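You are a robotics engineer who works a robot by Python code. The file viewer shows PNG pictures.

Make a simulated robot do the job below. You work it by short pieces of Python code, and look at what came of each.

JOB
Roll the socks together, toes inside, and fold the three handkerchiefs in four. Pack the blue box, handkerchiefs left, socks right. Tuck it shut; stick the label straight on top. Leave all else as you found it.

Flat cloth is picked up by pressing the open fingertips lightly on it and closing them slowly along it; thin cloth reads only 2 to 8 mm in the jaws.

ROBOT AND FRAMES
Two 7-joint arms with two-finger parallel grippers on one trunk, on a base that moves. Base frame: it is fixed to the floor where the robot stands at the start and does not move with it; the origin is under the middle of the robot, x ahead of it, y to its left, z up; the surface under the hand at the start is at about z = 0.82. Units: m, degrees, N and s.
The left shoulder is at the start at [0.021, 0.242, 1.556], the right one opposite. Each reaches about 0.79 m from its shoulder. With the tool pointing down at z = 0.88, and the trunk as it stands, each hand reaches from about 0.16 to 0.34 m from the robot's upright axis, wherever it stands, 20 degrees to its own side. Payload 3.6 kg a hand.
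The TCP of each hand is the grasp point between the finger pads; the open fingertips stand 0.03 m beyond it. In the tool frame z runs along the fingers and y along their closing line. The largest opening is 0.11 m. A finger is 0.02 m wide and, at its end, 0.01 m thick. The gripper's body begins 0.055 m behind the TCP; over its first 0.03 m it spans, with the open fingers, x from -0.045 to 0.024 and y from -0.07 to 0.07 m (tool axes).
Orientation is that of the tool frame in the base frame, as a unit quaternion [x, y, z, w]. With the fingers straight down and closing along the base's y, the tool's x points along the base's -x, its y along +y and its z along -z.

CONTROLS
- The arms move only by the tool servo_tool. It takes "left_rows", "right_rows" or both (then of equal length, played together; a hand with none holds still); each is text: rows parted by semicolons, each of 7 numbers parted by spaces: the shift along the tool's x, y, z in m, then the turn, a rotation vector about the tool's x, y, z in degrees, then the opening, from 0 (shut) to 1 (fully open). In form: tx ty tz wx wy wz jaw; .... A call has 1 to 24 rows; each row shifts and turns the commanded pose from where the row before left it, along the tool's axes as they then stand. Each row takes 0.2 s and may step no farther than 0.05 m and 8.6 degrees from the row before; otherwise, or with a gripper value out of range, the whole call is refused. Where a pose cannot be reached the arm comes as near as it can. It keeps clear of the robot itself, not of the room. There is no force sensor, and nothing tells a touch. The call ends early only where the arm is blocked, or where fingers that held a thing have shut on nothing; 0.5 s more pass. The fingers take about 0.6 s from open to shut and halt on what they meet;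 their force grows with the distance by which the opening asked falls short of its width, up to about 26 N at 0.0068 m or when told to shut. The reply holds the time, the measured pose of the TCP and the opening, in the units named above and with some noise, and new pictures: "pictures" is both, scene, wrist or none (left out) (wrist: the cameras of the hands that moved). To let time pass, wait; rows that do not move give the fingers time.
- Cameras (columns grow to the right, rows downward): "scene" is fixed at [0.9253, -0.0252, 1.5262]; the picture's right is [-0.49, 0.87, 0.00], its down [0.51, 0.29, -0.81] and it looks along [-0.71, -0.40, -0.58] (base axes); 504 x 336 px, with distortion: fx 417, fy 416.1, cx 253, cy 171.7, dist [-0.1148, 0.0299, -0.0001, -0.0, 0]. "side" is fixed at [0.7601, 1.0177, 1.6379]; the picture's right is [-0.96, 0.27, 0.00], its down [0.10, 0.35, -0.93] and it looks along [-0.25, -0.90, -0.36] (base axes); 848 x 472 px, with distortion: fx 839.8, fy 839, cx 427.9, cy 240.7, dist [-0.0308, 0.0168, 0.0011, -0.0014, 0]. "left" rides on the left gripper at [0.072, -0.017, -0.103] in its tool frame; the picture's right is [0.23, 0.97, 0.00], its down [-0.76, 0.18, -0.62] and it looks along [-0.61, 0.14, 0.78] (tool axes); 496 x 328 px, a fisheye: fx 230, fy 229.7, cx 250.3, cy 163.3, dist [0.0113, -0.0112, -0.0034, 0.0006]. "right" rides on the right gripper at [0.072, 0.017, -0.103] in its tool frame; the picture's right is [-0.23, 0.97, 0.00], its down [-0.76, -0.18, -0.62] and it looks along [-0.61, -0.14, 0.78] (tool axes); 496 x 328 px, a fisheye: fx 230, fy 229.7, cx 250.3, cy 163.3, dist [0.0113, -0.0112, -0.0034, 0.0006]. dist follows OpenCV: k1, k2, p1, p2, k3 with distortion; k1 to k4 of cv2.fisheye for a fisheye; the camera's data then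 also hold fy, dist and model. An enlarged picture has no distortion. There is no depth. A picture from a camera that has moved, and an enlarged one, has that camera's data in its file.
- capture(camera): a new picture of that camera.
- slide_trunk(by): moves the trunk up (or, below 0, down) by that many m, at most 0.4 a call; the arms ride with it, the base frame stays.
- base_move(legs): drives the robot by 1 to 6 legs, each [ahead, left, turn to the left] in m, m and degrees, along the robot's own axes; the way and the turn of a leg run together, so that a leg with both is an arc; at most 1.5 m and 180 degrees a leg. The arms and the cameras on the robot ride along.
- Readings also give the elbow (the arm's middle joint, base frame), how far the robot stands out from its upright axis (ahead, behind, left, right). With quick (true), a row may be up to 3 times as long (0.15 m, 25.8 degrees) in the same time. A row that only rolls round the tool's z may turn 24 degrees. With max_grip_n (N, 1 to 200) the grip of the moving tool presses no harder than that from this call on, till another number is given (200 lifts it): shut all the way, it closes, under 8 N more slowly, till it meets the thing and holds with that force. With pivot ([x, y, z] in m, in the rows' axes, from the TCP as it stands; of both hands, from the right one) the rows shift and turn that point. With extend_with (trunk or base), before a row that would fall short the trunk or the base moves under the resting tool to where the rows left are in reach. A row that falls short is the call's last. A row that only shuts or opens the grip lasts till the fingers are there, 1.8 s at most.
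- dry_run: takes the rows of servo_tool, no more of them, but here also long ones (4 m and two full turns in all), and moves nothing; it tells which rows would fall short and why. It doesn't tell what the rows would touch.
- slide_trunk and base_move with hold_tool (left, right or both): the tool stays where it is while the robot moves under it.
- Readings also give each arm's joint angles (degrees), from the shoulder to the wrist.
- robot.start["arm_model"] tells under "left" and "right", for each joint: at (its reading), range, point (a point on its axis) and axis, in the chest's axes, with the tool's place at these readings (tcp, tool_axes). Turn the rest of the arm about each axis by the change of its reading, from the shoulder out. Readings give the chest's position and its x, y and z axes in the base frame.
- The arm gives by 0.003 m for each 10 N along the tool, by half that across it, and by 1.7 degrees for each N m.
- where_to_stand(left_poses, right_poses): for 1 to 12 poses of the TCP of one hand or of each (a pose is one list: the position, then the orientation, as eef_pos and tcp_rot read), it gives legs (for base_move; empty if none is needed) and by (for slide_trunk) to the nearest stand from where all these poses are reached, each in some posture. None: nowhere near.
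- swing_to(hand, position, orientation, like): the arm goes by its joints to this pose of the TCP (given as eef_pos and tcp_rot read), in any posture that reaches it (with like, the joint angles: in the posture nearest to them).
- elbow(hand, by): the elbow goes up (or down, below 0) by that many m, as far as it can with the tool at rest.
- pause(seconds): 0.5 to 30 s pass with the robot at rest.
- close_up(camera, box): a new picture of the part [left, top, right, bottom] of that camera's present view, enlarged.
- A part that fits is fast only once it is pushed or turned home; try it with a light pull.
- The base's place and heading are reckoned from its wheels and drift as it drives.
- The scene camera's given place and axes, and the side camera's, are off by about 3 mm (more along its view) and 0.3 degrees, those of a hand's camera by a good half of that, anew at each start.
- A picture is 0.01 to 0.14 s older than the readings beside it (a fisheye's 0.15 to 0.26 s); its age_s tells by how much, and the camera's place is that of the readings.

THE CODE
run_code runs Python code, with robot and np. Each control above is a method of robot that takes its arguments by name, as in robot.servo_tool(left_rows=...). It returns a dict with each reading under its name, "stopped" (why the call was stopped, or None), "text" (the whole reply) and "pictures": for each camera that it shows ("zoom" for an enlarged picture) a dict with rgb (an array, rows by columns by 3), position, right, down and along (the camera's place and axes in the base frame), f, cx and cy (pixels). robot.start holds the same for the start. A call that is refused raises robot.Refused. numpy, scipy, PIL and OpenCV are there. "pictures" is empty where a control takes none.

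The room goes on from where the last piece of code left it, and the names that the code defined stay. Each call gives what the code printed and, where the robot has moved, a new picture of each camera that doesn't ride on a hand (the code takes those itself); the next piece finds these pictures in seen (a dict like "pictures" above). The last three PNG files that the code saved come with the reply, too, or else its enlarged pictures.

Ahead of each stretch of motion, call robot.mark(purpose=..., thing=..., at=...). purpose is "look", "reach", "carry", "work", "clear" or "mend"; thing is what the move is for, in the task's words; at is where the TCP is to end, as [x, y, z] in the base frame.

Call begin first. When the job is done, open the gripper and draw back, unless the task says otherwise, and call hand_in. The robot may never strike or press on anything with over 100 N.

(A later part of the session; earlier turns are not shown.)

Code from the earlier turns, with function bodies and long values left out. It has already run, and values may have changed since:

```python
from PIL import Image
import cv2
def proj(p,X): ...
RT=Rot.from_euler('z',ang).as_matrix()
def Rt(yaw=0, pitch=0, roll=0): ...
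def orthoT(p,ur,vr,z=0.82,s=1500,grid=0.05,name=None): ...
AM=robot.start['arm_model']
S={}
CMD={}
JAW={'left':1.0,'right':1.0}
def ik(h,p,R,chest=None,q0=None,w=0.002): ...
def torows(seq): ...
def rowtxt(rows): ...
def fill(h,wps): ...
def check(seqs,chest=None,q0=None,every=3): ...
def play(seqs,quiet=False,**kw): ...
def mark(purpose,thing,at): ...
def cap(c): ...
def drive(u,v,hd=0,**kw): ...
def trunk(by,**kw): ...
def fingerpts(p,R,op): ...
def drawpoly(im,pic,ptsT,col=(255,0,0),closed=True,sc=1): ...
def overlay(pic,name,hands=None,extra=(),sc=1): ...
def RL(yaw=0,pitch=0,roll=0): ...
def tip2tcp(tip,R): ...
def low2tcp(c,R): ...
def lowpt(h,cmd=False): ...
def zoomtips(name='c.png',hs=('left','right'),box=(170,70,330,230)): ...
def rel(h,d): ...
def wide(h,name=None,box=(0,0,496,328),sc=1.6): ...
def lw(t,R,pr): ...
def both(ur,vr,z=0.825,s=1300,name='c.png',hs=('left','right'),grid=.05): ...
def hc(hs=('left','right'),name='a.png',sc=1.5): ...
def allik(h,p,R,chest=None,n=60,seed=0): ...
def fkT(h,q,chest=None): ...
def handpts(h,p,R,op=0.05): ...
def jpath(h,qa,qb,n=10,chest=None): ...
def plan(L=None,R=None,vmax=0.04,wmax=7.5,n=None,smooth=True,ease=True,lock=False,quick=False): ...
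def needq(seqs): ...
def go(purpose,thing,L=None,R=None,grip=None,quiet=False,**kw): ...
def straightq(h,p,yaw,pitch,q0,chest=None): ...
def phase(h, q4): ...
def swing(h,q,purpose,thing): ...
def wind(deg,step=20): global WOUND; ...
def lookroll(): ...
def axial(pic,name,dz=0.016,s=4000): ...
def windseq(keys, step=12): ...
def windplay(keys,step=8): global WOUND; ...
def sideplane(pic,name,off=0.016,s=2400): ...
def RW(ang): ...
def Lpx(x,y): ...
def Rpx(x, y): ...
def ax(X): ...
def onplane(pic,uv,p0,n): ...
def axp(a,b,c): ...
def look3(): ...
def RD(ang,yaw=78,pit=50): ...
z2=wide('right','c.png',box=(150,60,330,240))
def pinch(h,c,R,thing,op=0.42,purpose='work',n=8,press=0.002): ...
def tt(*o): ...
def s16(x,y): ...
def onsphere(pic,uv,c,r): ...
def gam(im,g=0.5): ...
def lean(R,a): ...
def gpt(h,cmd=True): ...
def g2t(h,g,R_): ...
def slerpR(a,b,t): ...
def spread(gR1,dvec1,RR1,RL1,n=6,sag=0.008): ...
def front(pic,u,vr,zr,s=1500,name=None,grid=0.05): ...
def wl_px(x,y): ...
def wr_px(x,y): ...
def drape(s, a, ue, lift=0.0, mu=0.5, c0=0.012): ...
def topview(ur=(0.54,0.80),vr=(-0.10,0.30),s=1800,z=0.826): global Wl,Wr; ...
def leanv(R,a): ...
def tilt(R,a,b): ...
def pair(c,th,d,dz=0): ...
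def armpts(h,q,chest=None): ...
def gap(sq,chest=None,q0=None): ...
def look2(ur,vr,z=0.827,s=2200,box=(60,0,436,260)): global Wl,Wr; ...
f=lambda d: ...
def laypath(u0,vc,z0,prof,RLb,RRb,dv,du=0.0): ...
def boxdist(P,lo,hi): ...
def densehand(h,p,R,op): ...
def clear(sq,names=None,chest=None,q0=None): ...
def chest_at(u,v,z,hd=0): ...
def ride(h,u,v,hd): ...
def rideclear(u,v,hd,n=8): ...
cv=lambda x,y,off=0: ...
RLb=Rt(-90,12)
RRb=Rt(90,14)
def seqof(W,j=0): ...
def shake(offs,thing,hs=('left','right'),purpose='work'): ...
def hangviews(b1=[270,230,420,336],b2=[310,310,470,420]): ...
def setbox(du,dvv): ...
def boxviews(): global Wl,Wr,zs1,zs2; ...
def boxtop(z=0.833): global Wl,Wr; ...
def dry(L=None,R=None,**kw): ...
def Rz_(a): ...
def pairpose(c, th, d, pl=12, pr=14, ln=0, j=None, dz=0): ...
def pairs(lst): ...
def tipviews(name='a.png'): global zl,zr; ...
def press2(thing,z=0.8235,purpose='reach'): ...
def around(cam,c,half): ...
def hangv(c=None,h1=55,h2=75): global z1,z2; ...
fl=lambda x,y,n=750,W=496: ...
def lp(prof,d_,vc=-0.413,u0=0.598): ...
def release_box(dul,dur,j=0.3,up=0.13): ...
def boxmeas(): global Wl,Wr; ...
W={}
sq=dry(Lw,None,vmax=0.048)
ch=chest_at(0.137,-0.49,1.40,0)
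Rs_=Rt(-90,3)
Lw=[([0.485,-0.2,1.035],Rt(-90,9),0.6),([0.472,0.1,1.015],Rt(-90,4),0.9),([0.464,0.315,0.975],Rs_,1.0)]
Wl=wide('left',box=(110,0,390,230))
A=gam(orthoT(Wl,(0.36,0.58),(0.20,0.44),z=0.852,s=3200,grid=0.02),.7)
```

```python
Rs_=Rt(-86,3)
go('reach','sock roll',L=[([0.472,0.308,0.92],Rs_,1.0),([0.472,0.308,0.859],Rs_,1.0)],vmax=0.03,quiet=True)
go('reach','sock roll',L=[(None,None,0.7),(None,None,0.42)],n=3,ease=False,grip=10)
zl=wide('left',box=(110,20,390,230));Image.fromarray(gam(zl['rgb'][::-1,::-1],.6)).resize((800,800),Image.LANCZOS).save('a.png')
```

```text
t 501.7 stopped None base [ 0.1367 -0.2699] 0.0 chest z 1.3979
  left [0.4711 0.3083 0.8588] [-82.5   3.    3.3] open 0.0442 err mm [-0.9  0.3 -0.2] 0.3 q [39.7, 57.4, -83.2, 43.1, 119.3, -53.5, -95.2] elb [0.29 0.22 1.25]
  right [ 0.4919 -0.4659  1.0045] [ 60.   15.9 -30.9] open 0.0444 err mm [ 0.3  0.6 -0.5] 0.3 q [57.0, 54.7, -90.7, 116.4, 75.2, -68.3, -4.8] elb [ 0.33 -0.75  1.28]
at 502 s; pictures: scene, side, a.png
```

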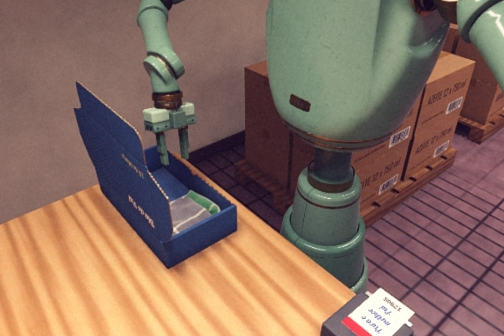

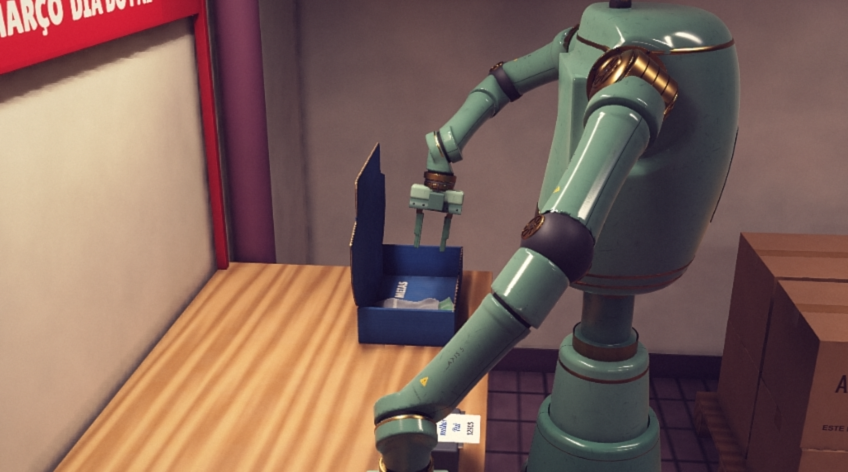

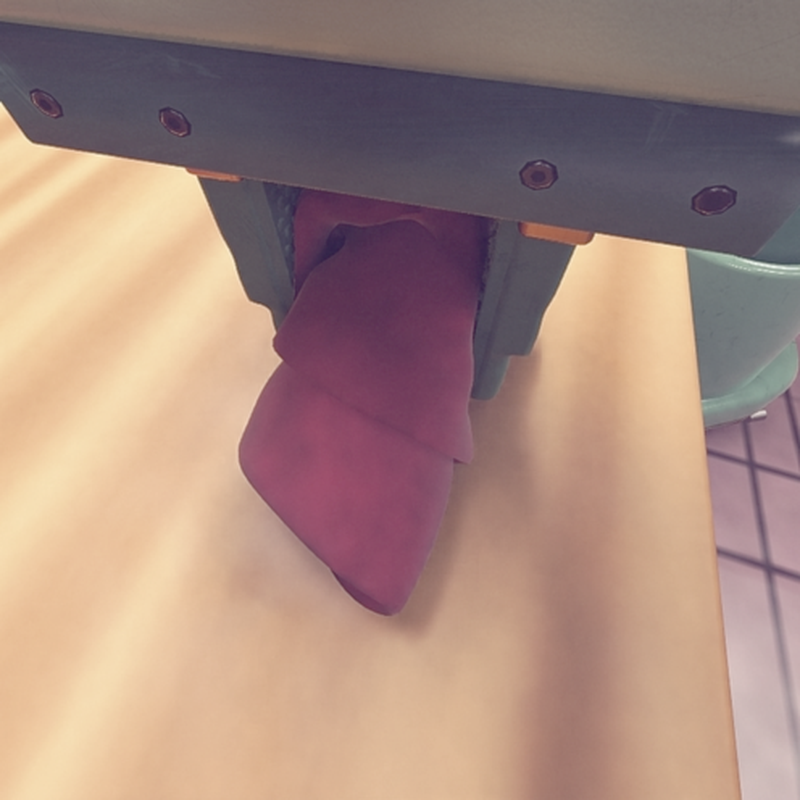

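```python
go('reach','sock roll',L=[(None,None,0.27)],n=2,ease=False,grip=5)
go('carry','sock roll',L=[([0.472,0.308,0.89],Rs_,None),([0.474,0.29,0.96],Rs_,None),([0.48,0.22,1.02],Rt(-88,4),None)],vmax=0.025)
zl=wide('left',box=(110,20,390,230));Image.fromarray(gam(zl['rgb'][::-1,::-1],.6)).resize((700,700),Image.LANCZOS).save('a.png')
z2=around('side',CMD['left'][0]-[0,0,0.02],70);Image.fromarray(gam(z2['rgb'],.7)).save('b.png')
```

```text
STOPPED t: 504.3
left_eef_pos: [0.5481, 0.1285, 0.8588]
left_tcp_rot: [0.797, 0.603, -0.022, 0.016]
left_opening: 0.0297
left_joint angles: [39.7, 57.2, -83.0, 42.8, 119.4, -53.9, -95.3]
left_elbow: [0.3431, 0.1059, 1.248]
right_eef_pos: [0.3029, -0.6061, 1.0045]
right_tcp_rot: [-0.575, 0.807, 0.011, 0.138]
right_opening: 0.0444
right_joint angles: [57.0, 54.7, -90.7, 116.4, 75.2, -68.3, -4.8]
right_elbow: [0.0571, -0.8201, 1.2819]
left joints allow a turn about the tool's z of: [80.0, -280.0]
trunk travel left (down, up): [-0.511, 0.252]
robot x, y, heading: [0.0361, -0.3004, -20.0]
stands out: [0.4, 0.3, 0.68, 0.54]
chest position: [0.0432, -0.305, 1.3979]
chest axes: [[0.9401, -0.3399, -0.0245], [0.34, 0.9404, 0.0], [0.0231, -0.0084, 0.9997]]
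stopped in row 2 (left hand): the held thing left the tool; the commanded pose is now the measured one
t 504.3 stopped stopped in row 2 (left hand): the held thing left the tool; the commanded pose is now the measured one base [ 0.1367 -0.2699] 0.0 chest z 1.3979
  left [0.4711 0.3082 0.8588] [-86.9   3.1  -1.1] open 0.0297 err mm [-0.9  0.2 -0.2] 0.3 q [39.7, 57.2, -83.0, 42.8, 119.4, -53.9, -95.3] elb [0.29 0.22 1.25]
  right [ 0.4919 -0.4659  1.0045] [ 60.   15.9 -30.9] open 0.0444 err mm [ 0.3  0.6 -0.5] 0.3 q [57.0, 54.7, -90.7, 116.4, 75.2, -68.3, -4.8] elb [ 0.33 -0.75  1.28]
Traceback (most recent call last):
  File "code226", line 1, in <module>
    go('reach','sock roll',L=[(None,None,0.27)],n=2,ease=False,grip=5)
    ~~^^^^^^^^^^^^^^^^^^^^^^^^^^^^^^^^^^^^^^^^^^^^^^^^^^^^^^^^^^^^^^^^
  File "code27", line 31, in go
    if not ok: raise RuntimeError('stopped')
               ^^^^^^^^^^^^^^^^^^^^^^^^^^^^^
RuntimeError: stopped
at 504 s; pictures: scene, side
```

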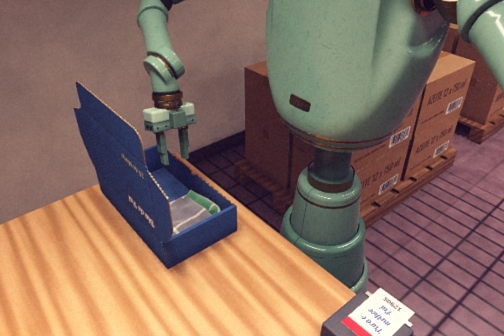

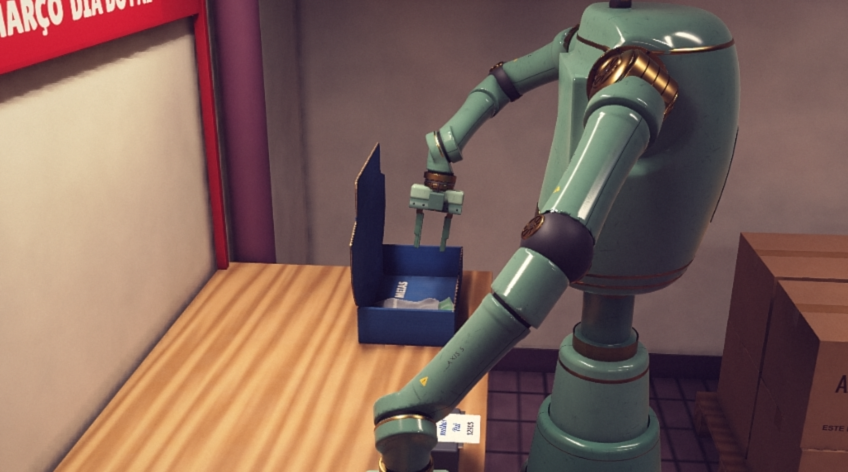

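```python
zl=wide('left',box=(110,20,390,230));Image.fromarray(gam(zl['rgb'][::-1,::-1],.6)).resize((800,800),Image.LANCZOS).save('a.png');print(JAW)
```

```text
{'left': np.float64(0.27), 'right': np.float64(0.4)}
at 504 s; pictures: a.png
```

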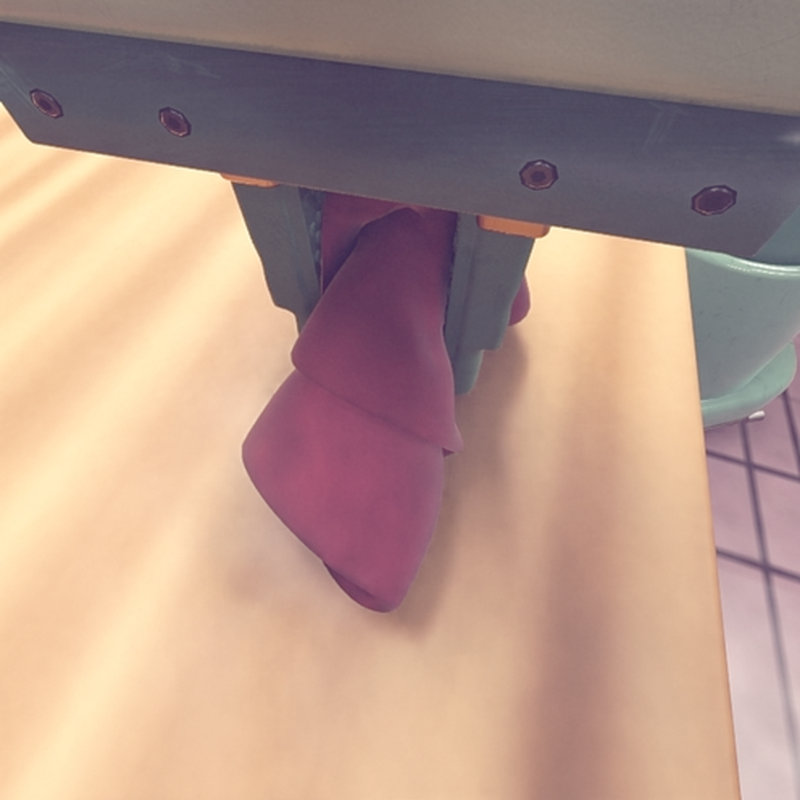

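```python
go('carry','sock roll',L=[([0.472,0.308,0.90],Rs_,0.26)],vmax=0.015)
zl=wide('left',box=(110,20,390,230));Image.fromarray(gam(zl['rgb'][::-1,::-1],.6)).resize((800,800),Image.LANCZOS).save('a.png')
```

```text
t 505.5 stopped None base [ 0.1367 -0.2699] 0.0 chest z 1.3979
  left [0.4717 0.308  0.9003] [-87.4   3.   -1.5] open 0.0294 err mm [-0.3  0.   0.3] 0.1 q [42.9, 65.6, -84.0, 56.4, 115.0, -56.0, -86.4] elb [0.27 0.24 1.28]
  right [ 0.492  -0.4658  1.0045] [ 60.   15.9 -30.9] open 0.0444 err mm [ 0.3  0.7 -0.5] 0.3 q [57.0, 54.7, -90.7, 116.4, 75.2, -68.3, -4.8] elb [ 0.33 -0.75  1.28]
at 506 s; pictures: scene, side, a.png
```

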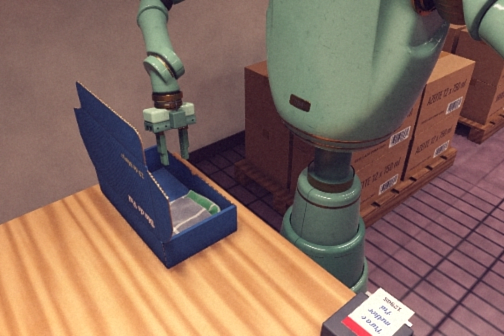

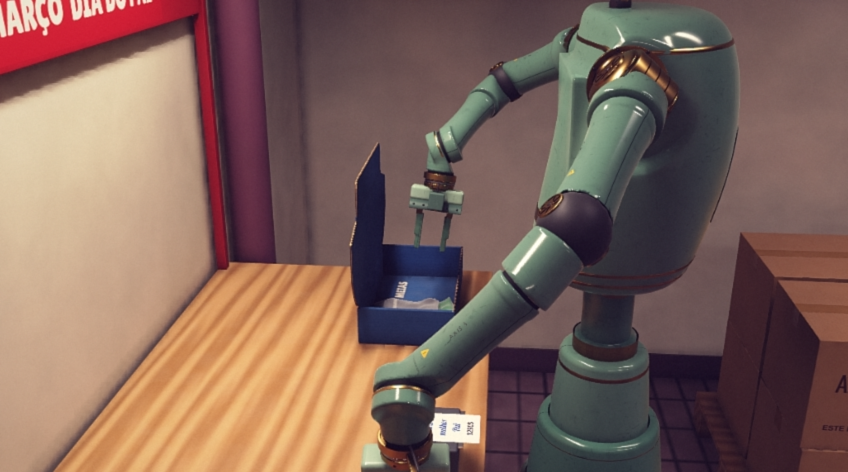

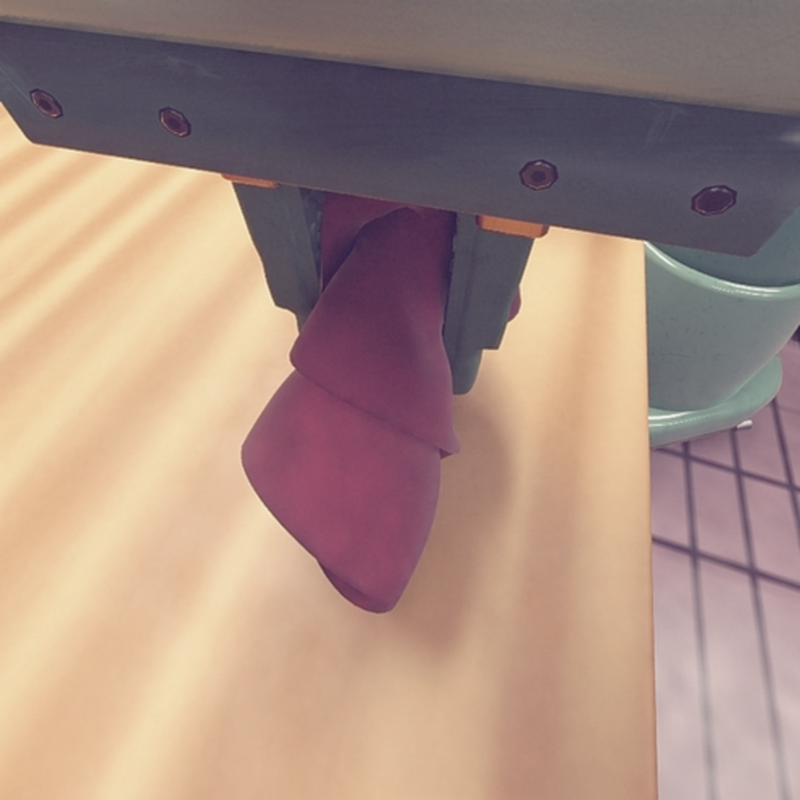

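```python
go('carry','sock roll',L=[([0.473,0.30,0.96],Rs_,None),([0.478,0.22,1.03],Rt(-86,4),None),([0.49,0.02,1.04],Rt(-86,5),None),([0.50,-0.16,1.04],Rt(-86,6),None)],vmax=0.035)
c=CMD['left'][0]-[0,0,0.02]
z1=around('scene',c,38);z2=around('side',c,52)
A=np.array(Image.fromarray(gam(z1['rgb'],.7)).resize((750,500),Image.LANCZOS));B=np.array(Image.fromarray(gam(z2['rgb'],.6)).resize((893,500),Image.LANCZOS))
Image.fromarray(np.hstack([A,B])).save('c.png')
zr=wide('right',box=(150,100,350,260));Image.fromarray(gam(zr['rgb'][::-1,::-1],.6)).resize((700,700),Image.LANCZOS).save('a.png')
```

```text
t 509.9 stopped None base [ 0.1367 -0.2699] 0.0 chest z 1.3973
  left [ 0.4993 -0.1605  1.0399] [-88.2   6.   -2. ] open 0.0294 err mm [-0.7 -0.5 -0.1] 0.3 q [64.0, 35.8, -89.1, 110.6, 92.9, -93.2, 17.4] elb [0.4  0.13 1.27]
  right [ 0.4921 -0.466   1.0045] [ 60.   15.9 -30.9] open 0.0444 err mm [ 0.4  0.5 -0.5] 0.3 q [57.1, 54.8, -90.7, 116.5, 75.3, -68.4, -4.8] elb [ 0.33 -0.75  1.28]
at 510 s; pictures: scene, side, c.png, a.png
```

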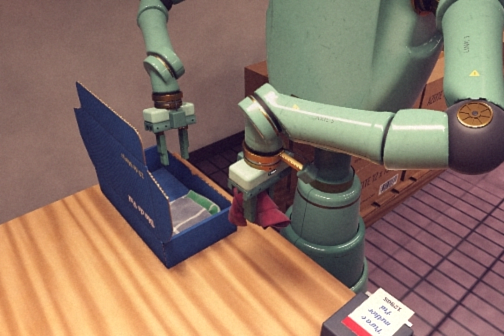

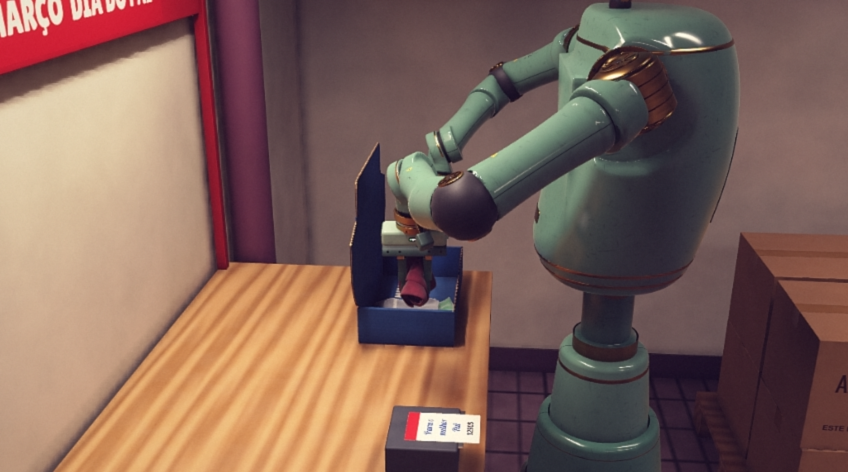

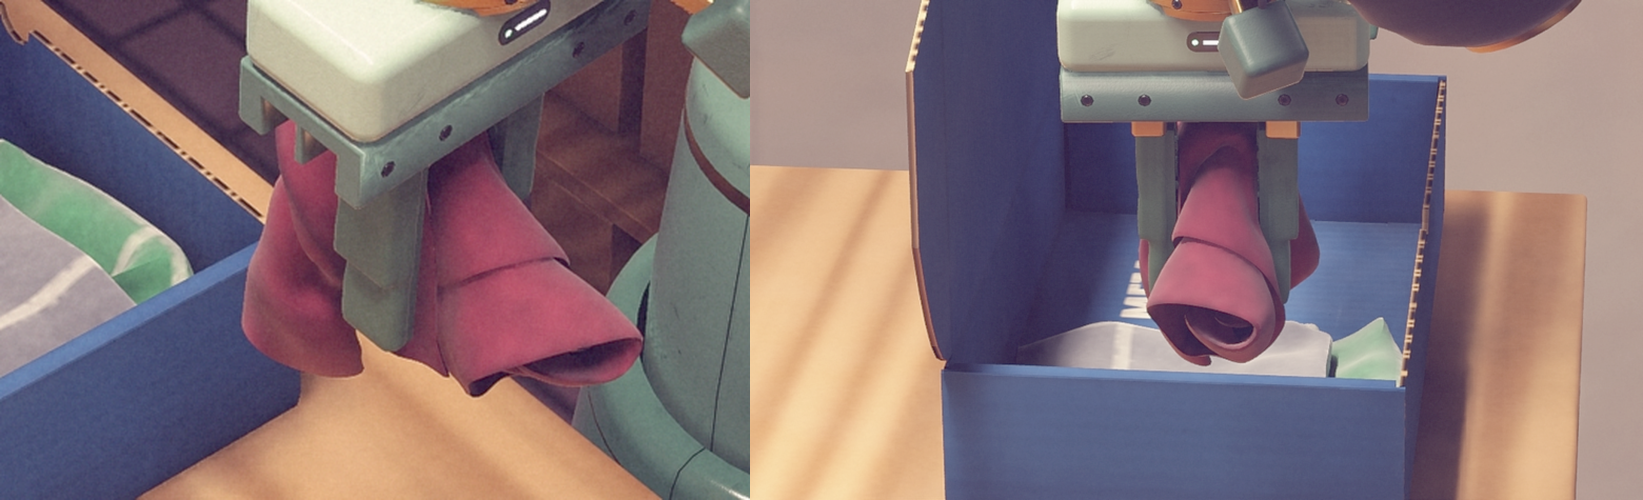

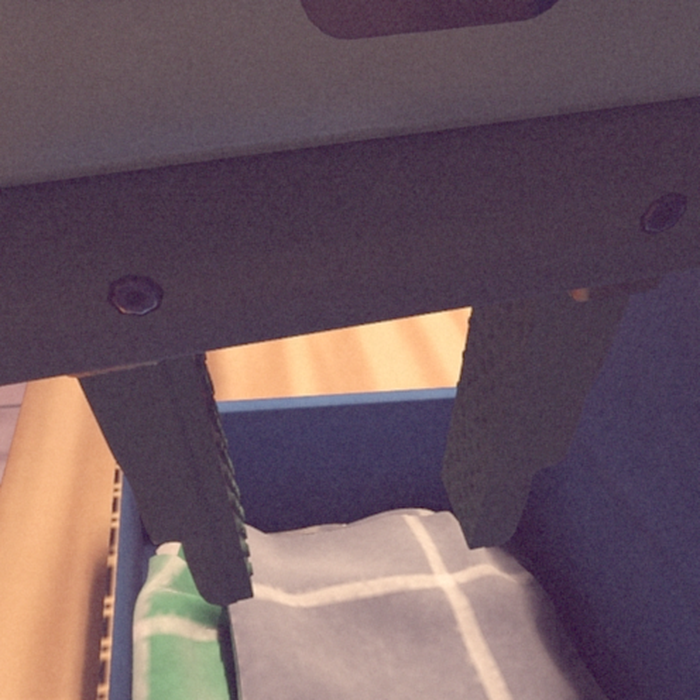

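```python
def planeview(p,O,ex,ey,xr,yr,s=2500,grid=0.02):
    xs=np.arange(xr[0],xr[1],np.sign(xr[1]-xr[0])/s);ys=np.arange(yr[1],yr[0],-1/s)
    X,Y=np.meshgrid(xs,ys);P=np.array(O,float)+X[...,None]*np.array(ex,float)+Y[...,None]*np.array(ey,float)
    uv=proj(p,P@RT.T).astype(np.float32)
    im=cv2.remap(p['rgb'],uv[...,0],uv[...,1],cv2.INTER_CUBIC);im=np.ascontiguousarray(gam(im,.7))
    if grid:
        ov=im.copy()
        for x in np.arange(np.ceil(min(xr)/grid)*grid,max(xr),grid):
            i=int(abs(x-xr[0])*s);cv2.line(ov,(i,0),(i,im.shape[0]),(0,255,255),1)
        for y in np.arange(np.ceil(yr[0]/grid)*grid,yr[1],grid):
            j=int((yr[1]-y)*s);cv2.line(ov,(0,j),(im.shape[1],j),(0,255,255),1)
        im=cv2.addWeighted(im,.8,ov,.2,0)
        for x in np.arange(np.ceil(min(xr)/grid)*grid,max(xr),grid):
            i=int(abs(x-xr[0])*s);cv2.putText(im,f'{x:.2f}',(i-18,12),0,.38,(0,255,255),1)
        for y in np.arange(np.ceil(yr[0]/grid)*grid,yr[1],grid):
            j=int((yr[1]-y)*s);cv2.putText(im,f'{y:.2f}',(2,j+4),0,.38,(0,255,255),1)
    return im
import cv2
zsL=robot.close_up(camera='scene',box=[20,70,260,275])['pictures']['zoom']
Image.fromarray(zsL['rgb']).resize((1260,840),Image.LANCZOS).save('a.png')
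Image.fromarray(planeview(zsL,[0.622,0,0],[0,1,0],[0,0,1],(-0.20,-0.76),(0.80,1.18),s=2500)).save('b.png')
zd=robot.close_up(camera='side',box=[320,135,480,350])['pictures']['zoom'];Image.fromarray(gam(zd['rgb'],.6)).resize((1696,950),Image.LANCZOS).crop((500,0,1200,950)).save('c.png')
```

```text
at 510 s; pictures: a.png, b.png, c.png
```

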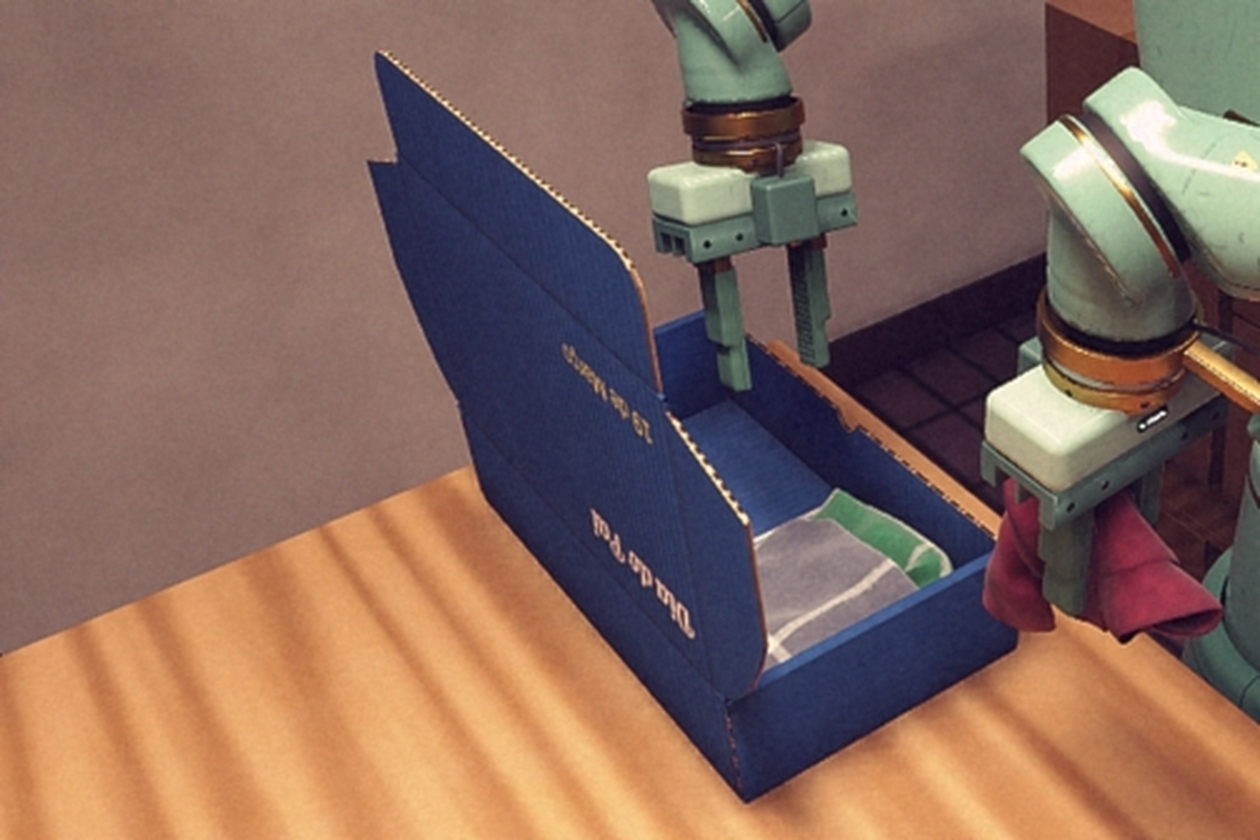

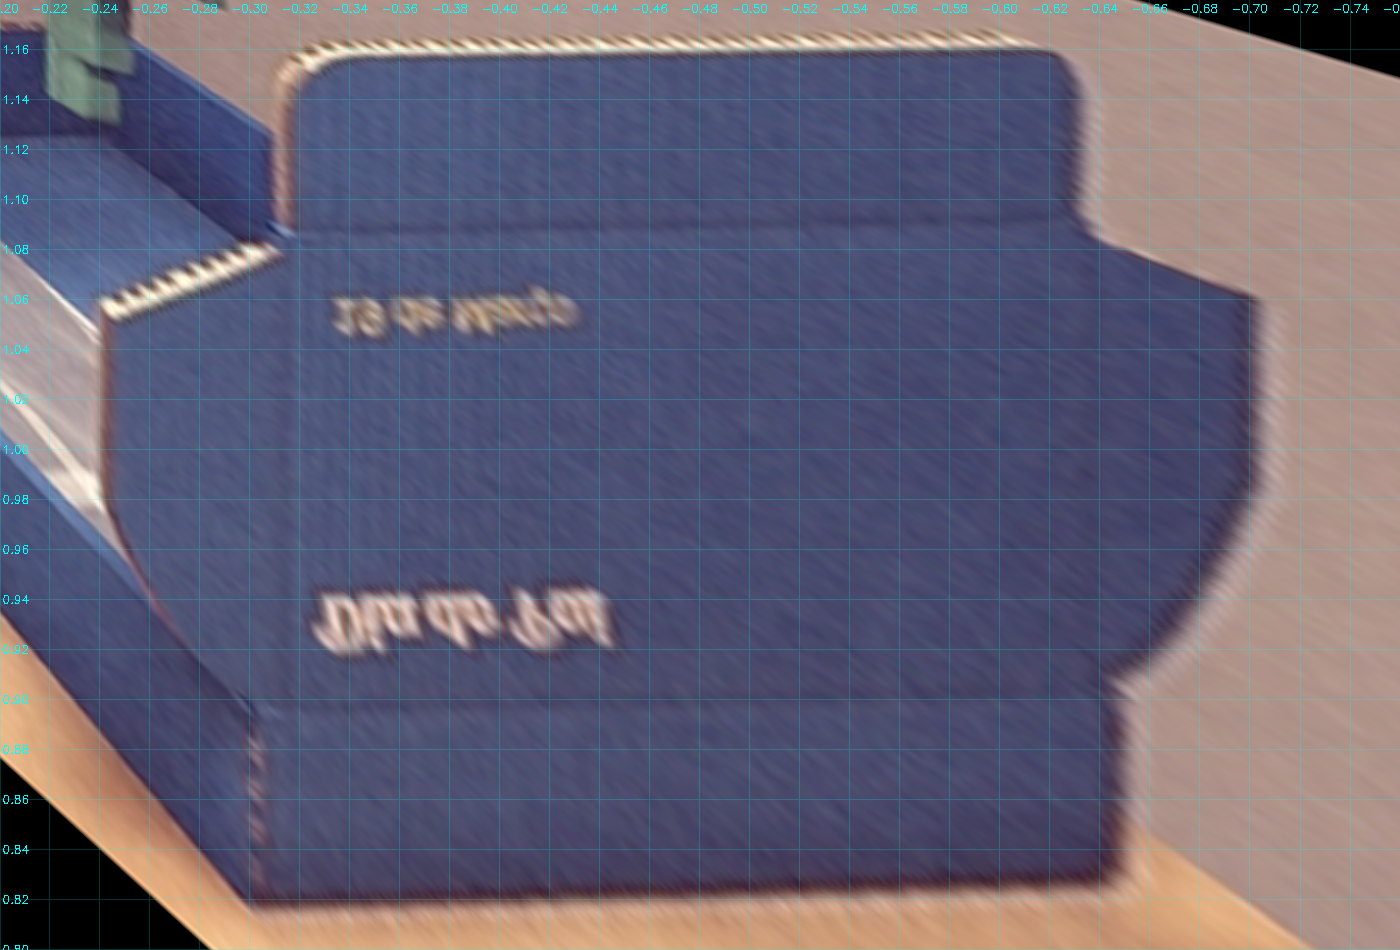

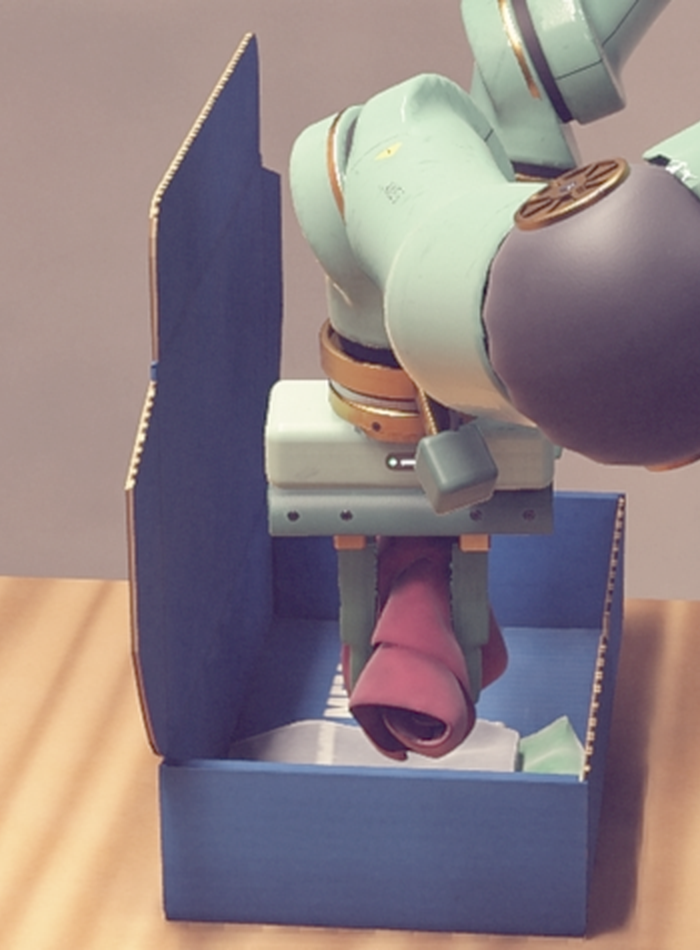

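```python
print(AM['left']['range'])
poses={'sock':('left',[0.545,-0.585,0.864],leanv(Rt(4,5),-7)),'sockhi':('left',[0.53,-0.585,1.0],leanv(Rt(4,5),-7)),
'Lfork':('left',[0.632,-0.262,1.01],Rt(-90,55)),'Lend':('left',[0.575,-0.34,1.01],Rt(-90,55)),
'Rflap0':('right',[0.65,-0.635,1.165],Rt(90,30)),'Rflap1':('right',[0.57,-0.635,1.06],Rt(90,30)),'Rwing':('right',[0.65,-0.71,1.0],Rt(90,55)),'Rtuck':('right',[0.43,-0.52,0.95],lean(Rt(90,10),20))}
for zc,ub,vb in[(1.40,0.137,-0.485),(1.40,0.15,-0.50)]:
    ch=chest_at(ub,vb,zc,0);print('--',zc,ub,vb)
    for k,(h,p,R_) in poses.items():
        q,e,el=ik(h,p,R_,ch,S[h+'_joint angles']);print(k,np.round(q),round(e,4),np.round(el,2))
rideclear(0.145,-0.495,0)
```

```text
[[-66.0, 170.0], [-23.0, 147.0], [-147.0, 147.0], [2.0, 144.0], [-164.0, 164.0], [-164.0, 164.0], [-172.0, 172.0]]
-- 1.4 0.137 -0.485
sock [ 46. -18. -86.  29.  67. -64.  78.] 0.0001 [ 0.37 -0.37  1.2 ]
sockhi [ 60.  -3. -89.  73.  82. -90. 109.] 0.0 [ 0.43 -0.29  1.24]
Lfork [ 47.  37. -59.  53. 143. -83. -76.] 0.0001 [ 0.36 -0.08  1.23]
Lend [ 40.  42. -63.  79. 131. -63. -68.] 0.0001 [ 0.33 -0.06  1.21]
Rflap0 [ 77.  39. -80.  83. 126. -82. -28.] 0.0 [ 0.42 -0.9   1.34]
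Rflap1 [ 64.  47. -84.  97. 109. -65. -29.] 0.0 [ 0.38 -0.93  1.29]
Rwing [ 52.  32. -65.  42. 149. -85. -81.] 0.0001 [ 0.39 -0.87  1.23]
Rtuck [ 43.  26. -97. 113.  45. -89.  31.] 0.0001 [ 0.36 -0.84  1.18]
-- 1.4 0.15 -0.5
sock [ 45. -11. -86.  43.  65. -69.  85.] 0.0 [ 0.39 -0.35  1.18]
sockhi [ 59.   0. -90.  79.  81. -92. 113.] 0.0 [ 0.44 -0.29  1.23]
Lfork [ 45.  40. -59.  57. 145. -82. -76.] 0.0001 [ 0.36 -0.08  1.23]
Lend [ 39.  45. -63.  82. 132. -63. -69.] 0.0001 [ 0.33 -0.06  1.22]
Rflap0 [ 77.  40. -80.  87. 123. -81. -25.] 0.0001 [ 0.43 -0.92  1.34]
Rflap1 [ 63.  46. -85. 101. 106. -65. -25.] 0.0001 [ 0.39 -0.95  1.29]
Rwing [ 50.  35. -67.  51. 148. -79. -80.] 0.0001 [ 0.39 -0.9   1.23]
Rtuck [ 42.  23. -97. 113.  44. -92.  34.] 0.0 [ 0.37 -0.84  1.17]
left {'wing': 0.059, 'lid': 0.046}
right {'lid': 0.064, 'rwall': 0.067}
at 510 s; pictures: none, as the robot has not moved
```

```python
Pl=cap('left');Pr=cap('right')
Image.fromarray(np.hstack([gam(Pl['rgb'][::-1,::-1],.6),gam(Pr['rgb'][::-1,::-1],.6)])).resize((1786,590),Image.LANCZOS).save('a.png')
Image.fromarray(np.hstack([gam(orthoT(P,(-0.3,0.6),(-0.8,0.2),z=0.2,s=600,grid=0.1),.6) for P in(Pl,Pr,seen['scene'])])).save('b.png')
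print(S['stands out'])
```

```text
[0.42, 0.3, 0.46, 0.54]
at 510 s; pictures: a.png, b.png
```

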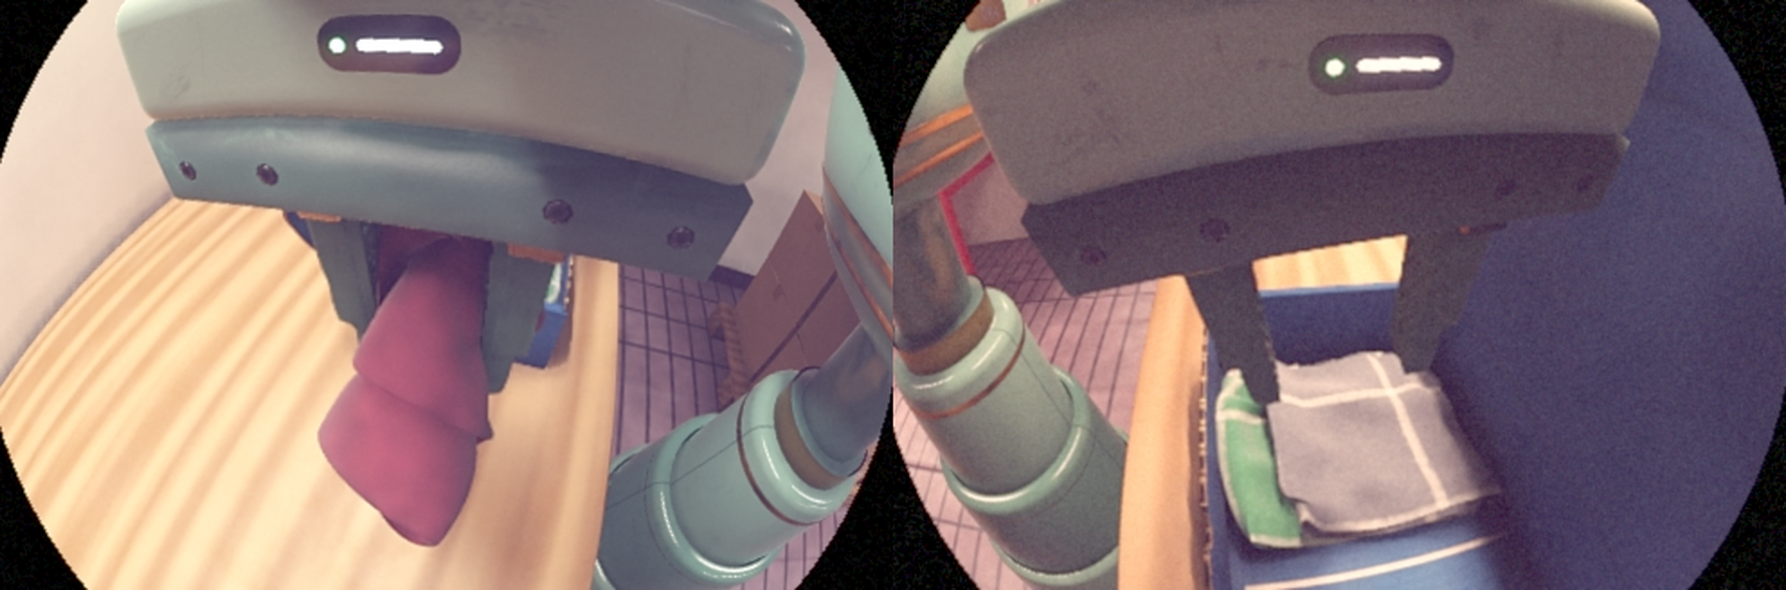

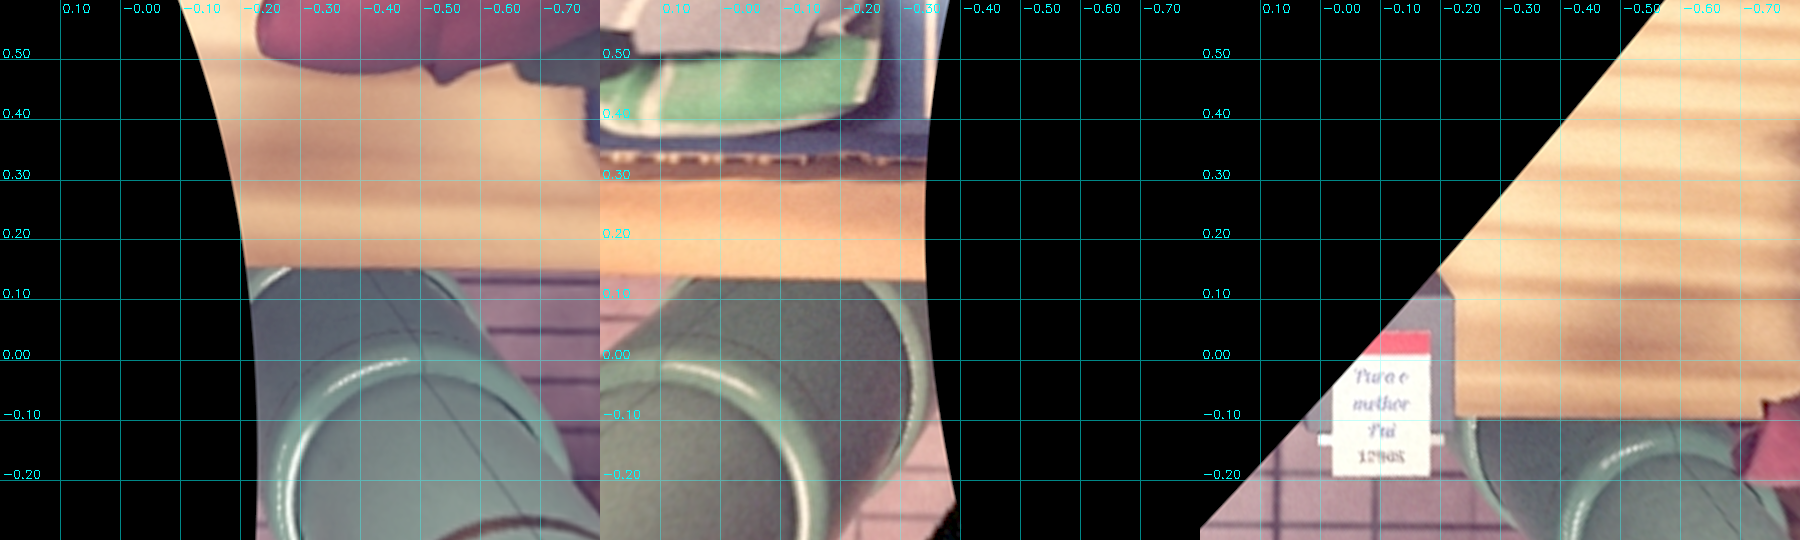

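```python
print(robot.start['stands out'],robot.start['pictures'].keys())
P0=robot.start['pictures']
ims=[gam(P0[k]['rgb'][::-1,::-1],.6) for k in('left','right') if k in P0]
if ims:
    Image.fromarray(np.hstack(ims)).resize((1786,590),Image.LANCZOS).save('a.png')
    Image.fromarray(np.hstack([gam(orthoT(P0[k],(-0.4,0.6),(-0.8,0.6),z=0.1,s=550,grid=0.1),.6) for k in('left','right')])).save('b.png')
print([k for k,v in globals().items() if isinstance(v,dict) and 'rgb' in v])
```

```text
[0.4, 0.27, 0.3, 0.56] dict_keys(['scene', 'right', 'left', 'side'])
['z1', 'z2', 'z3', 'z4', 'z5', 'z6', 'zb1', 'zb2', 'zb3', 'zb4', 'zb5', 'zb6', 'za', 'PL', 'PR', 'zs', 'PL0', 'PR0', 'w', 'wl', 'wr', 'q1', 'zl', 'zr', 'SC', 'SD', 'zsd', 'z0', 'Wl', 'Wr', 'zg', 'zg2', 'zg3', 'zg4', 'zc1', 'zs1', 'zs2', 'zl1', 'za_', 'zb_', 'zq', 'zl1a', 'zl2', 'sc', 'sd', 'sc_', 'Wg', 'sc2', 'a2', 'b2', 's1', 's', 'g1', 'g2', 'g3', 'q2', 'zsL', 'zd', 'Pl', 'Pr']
at 510 s; pictures: a.png, b.png
```

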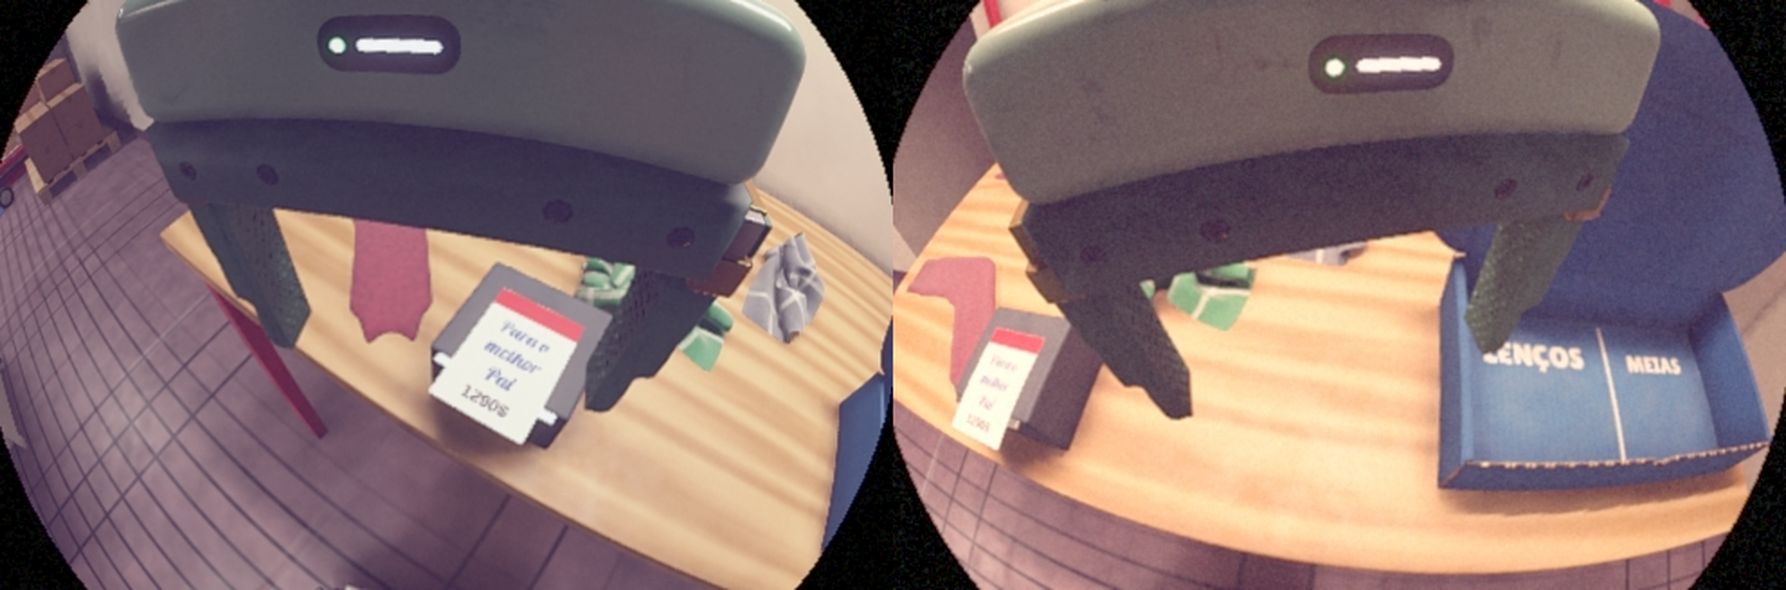

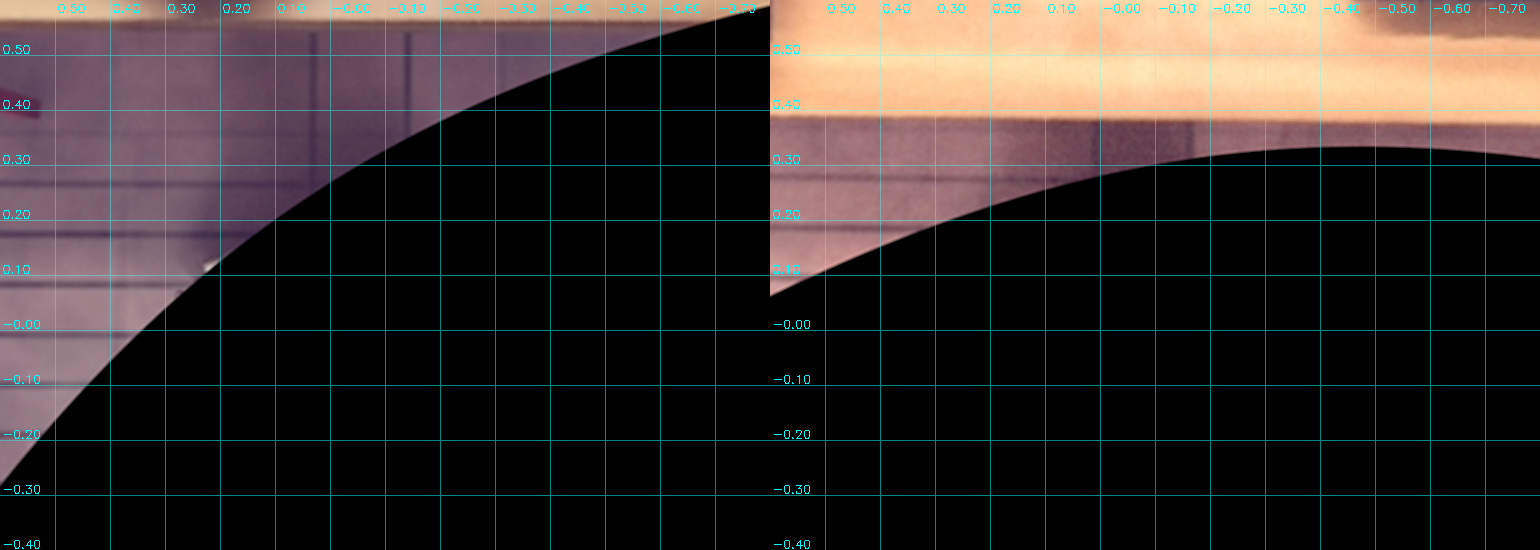

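```python
mark('carry','sock roll',ride('left',0.137,-0.49,0)[0]);drive(0.137,-0.49,0)
Rk=leanv(Rt(4,6),-8)
Lw=[([0.505,-0.48,1.025],slerpR(CMD['left'][1],Rk,0.55),None),([0.535,-0.572,0.985],Rk,None)]
Rw=[([0.51,-0.75,1.06],Rt(90,24),0.2),([0.545,-0.79,1.12],Rt(90,30),0.0)]
sq=dry(Lw,Rw,wmax=8);gap(sq);clear(sq);check(sq,every=100)
```

```text
t 518.1 stopped None base [ 0.1365 -0.4992] 0.4 chest z 1.3971
  left [ 0.4995 -0.3827  1.0398] [-88.    6.   -2.2] open 0.0294 err mm [0. 0. 0.] 0.0 q [64.0, 36.0, -89.1, 110.7, 93.0, -93.1, 17.3] elb [ 0.4  -0.09  1.27]
  right [ 0.4935 -0.6893  1.0047] [ 60.1  15.9 -31. ] open 0.0444 err mm [0. 0. 0.] 0.0 q [57.1, 54.8, -90.7, 116.5, 75.3, -68.3, -4.8] elb [ 0.34 -0.97  1.28]
every row is in reach
gaps arm-arm, arm-hand, hand-hand [0.215 0.162 0.14 ] [13 13 13]
left {'lid': (0.049, 13, 'hand')}
right {}
left 0 [ 0.5   -0.383  1.04 ] [ 64.  36. -89. 111.  93. -93.  17.] 0.0 [ 0.4  -0.09  1.27]
left 13 [ 0.535 -0.572  0.985] [ 58.   1. -89.  76.  79. -88. 107.] 0.0 [ 0.42 -0.28  1.23]
left worst 0.0
right 0 [ 0.494 -0.689  1.005] [ 57.  55. -91. 116.  75. -68.  -5.] 0.0 [ 0.34 -0.97  1.28]
right 13 [ 0.545 -0.79   1.12 ] [ 68.  69. -81. 103. 127. -75. -44.] 0.0 [ 0.3  -1.02  1.35]
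right worst 0.0001
at 518 s; pictures: scene, side
```

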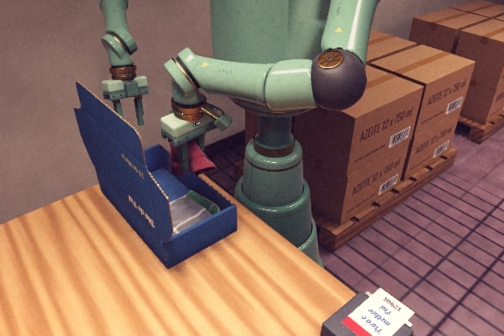

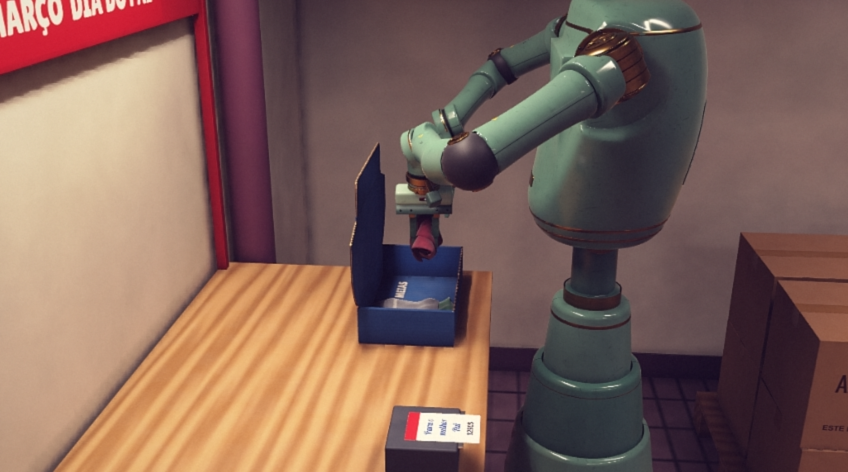

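```python
go('carry','sock roll',L=Lw,R=Rw,wmax=8)
Wl=wide('left',box=(60,0,436,240));Wr=wide('right',box=(60,0,436,240))
Image.fromarray(np.hstack([gam(orthoT(W,(0.40,0.66),(-0.72,-0.44),z=0.903,s=2600,grid=0.02),.7) for W in(Wl,Wr)])).save('b.png')
Image.fromarray(np.hstack([gam(Wl['rgb'][::-1,::-1],.7),gam(Wr['rgb'][::-1,::-1],.7)])).resize((1500,750),Image.LANCZOS).save('a.png')
```

```text
t 521.2 stopped None base [ 0.1365 -0.4991] 0.4 chest z 1.3971
  left [ 0.5342 -0.5719  0.9853] [-52.2   9.8 -56.4] open 0.0291 err mm [-0.8  0.1  0.3] 0.3 q [58.0, 1.1, -89.1, 76.3, 78.8, -87.8, 107.6] elb [ 0.43 -0.28  1.23]
  right [ 0.5455 -0.789   1.1196] [90.3 29.7  0.3] open 0.0 err mm [ 0.5  1.  -0.4] 0.4 q [66.8, 69.1, -79.8, 102.7, 127.0, -75.9, -43.2] elb [ 0.3  -1.02  1.34]
at 522 s; pictures: scene, side, b.png, a.png
```

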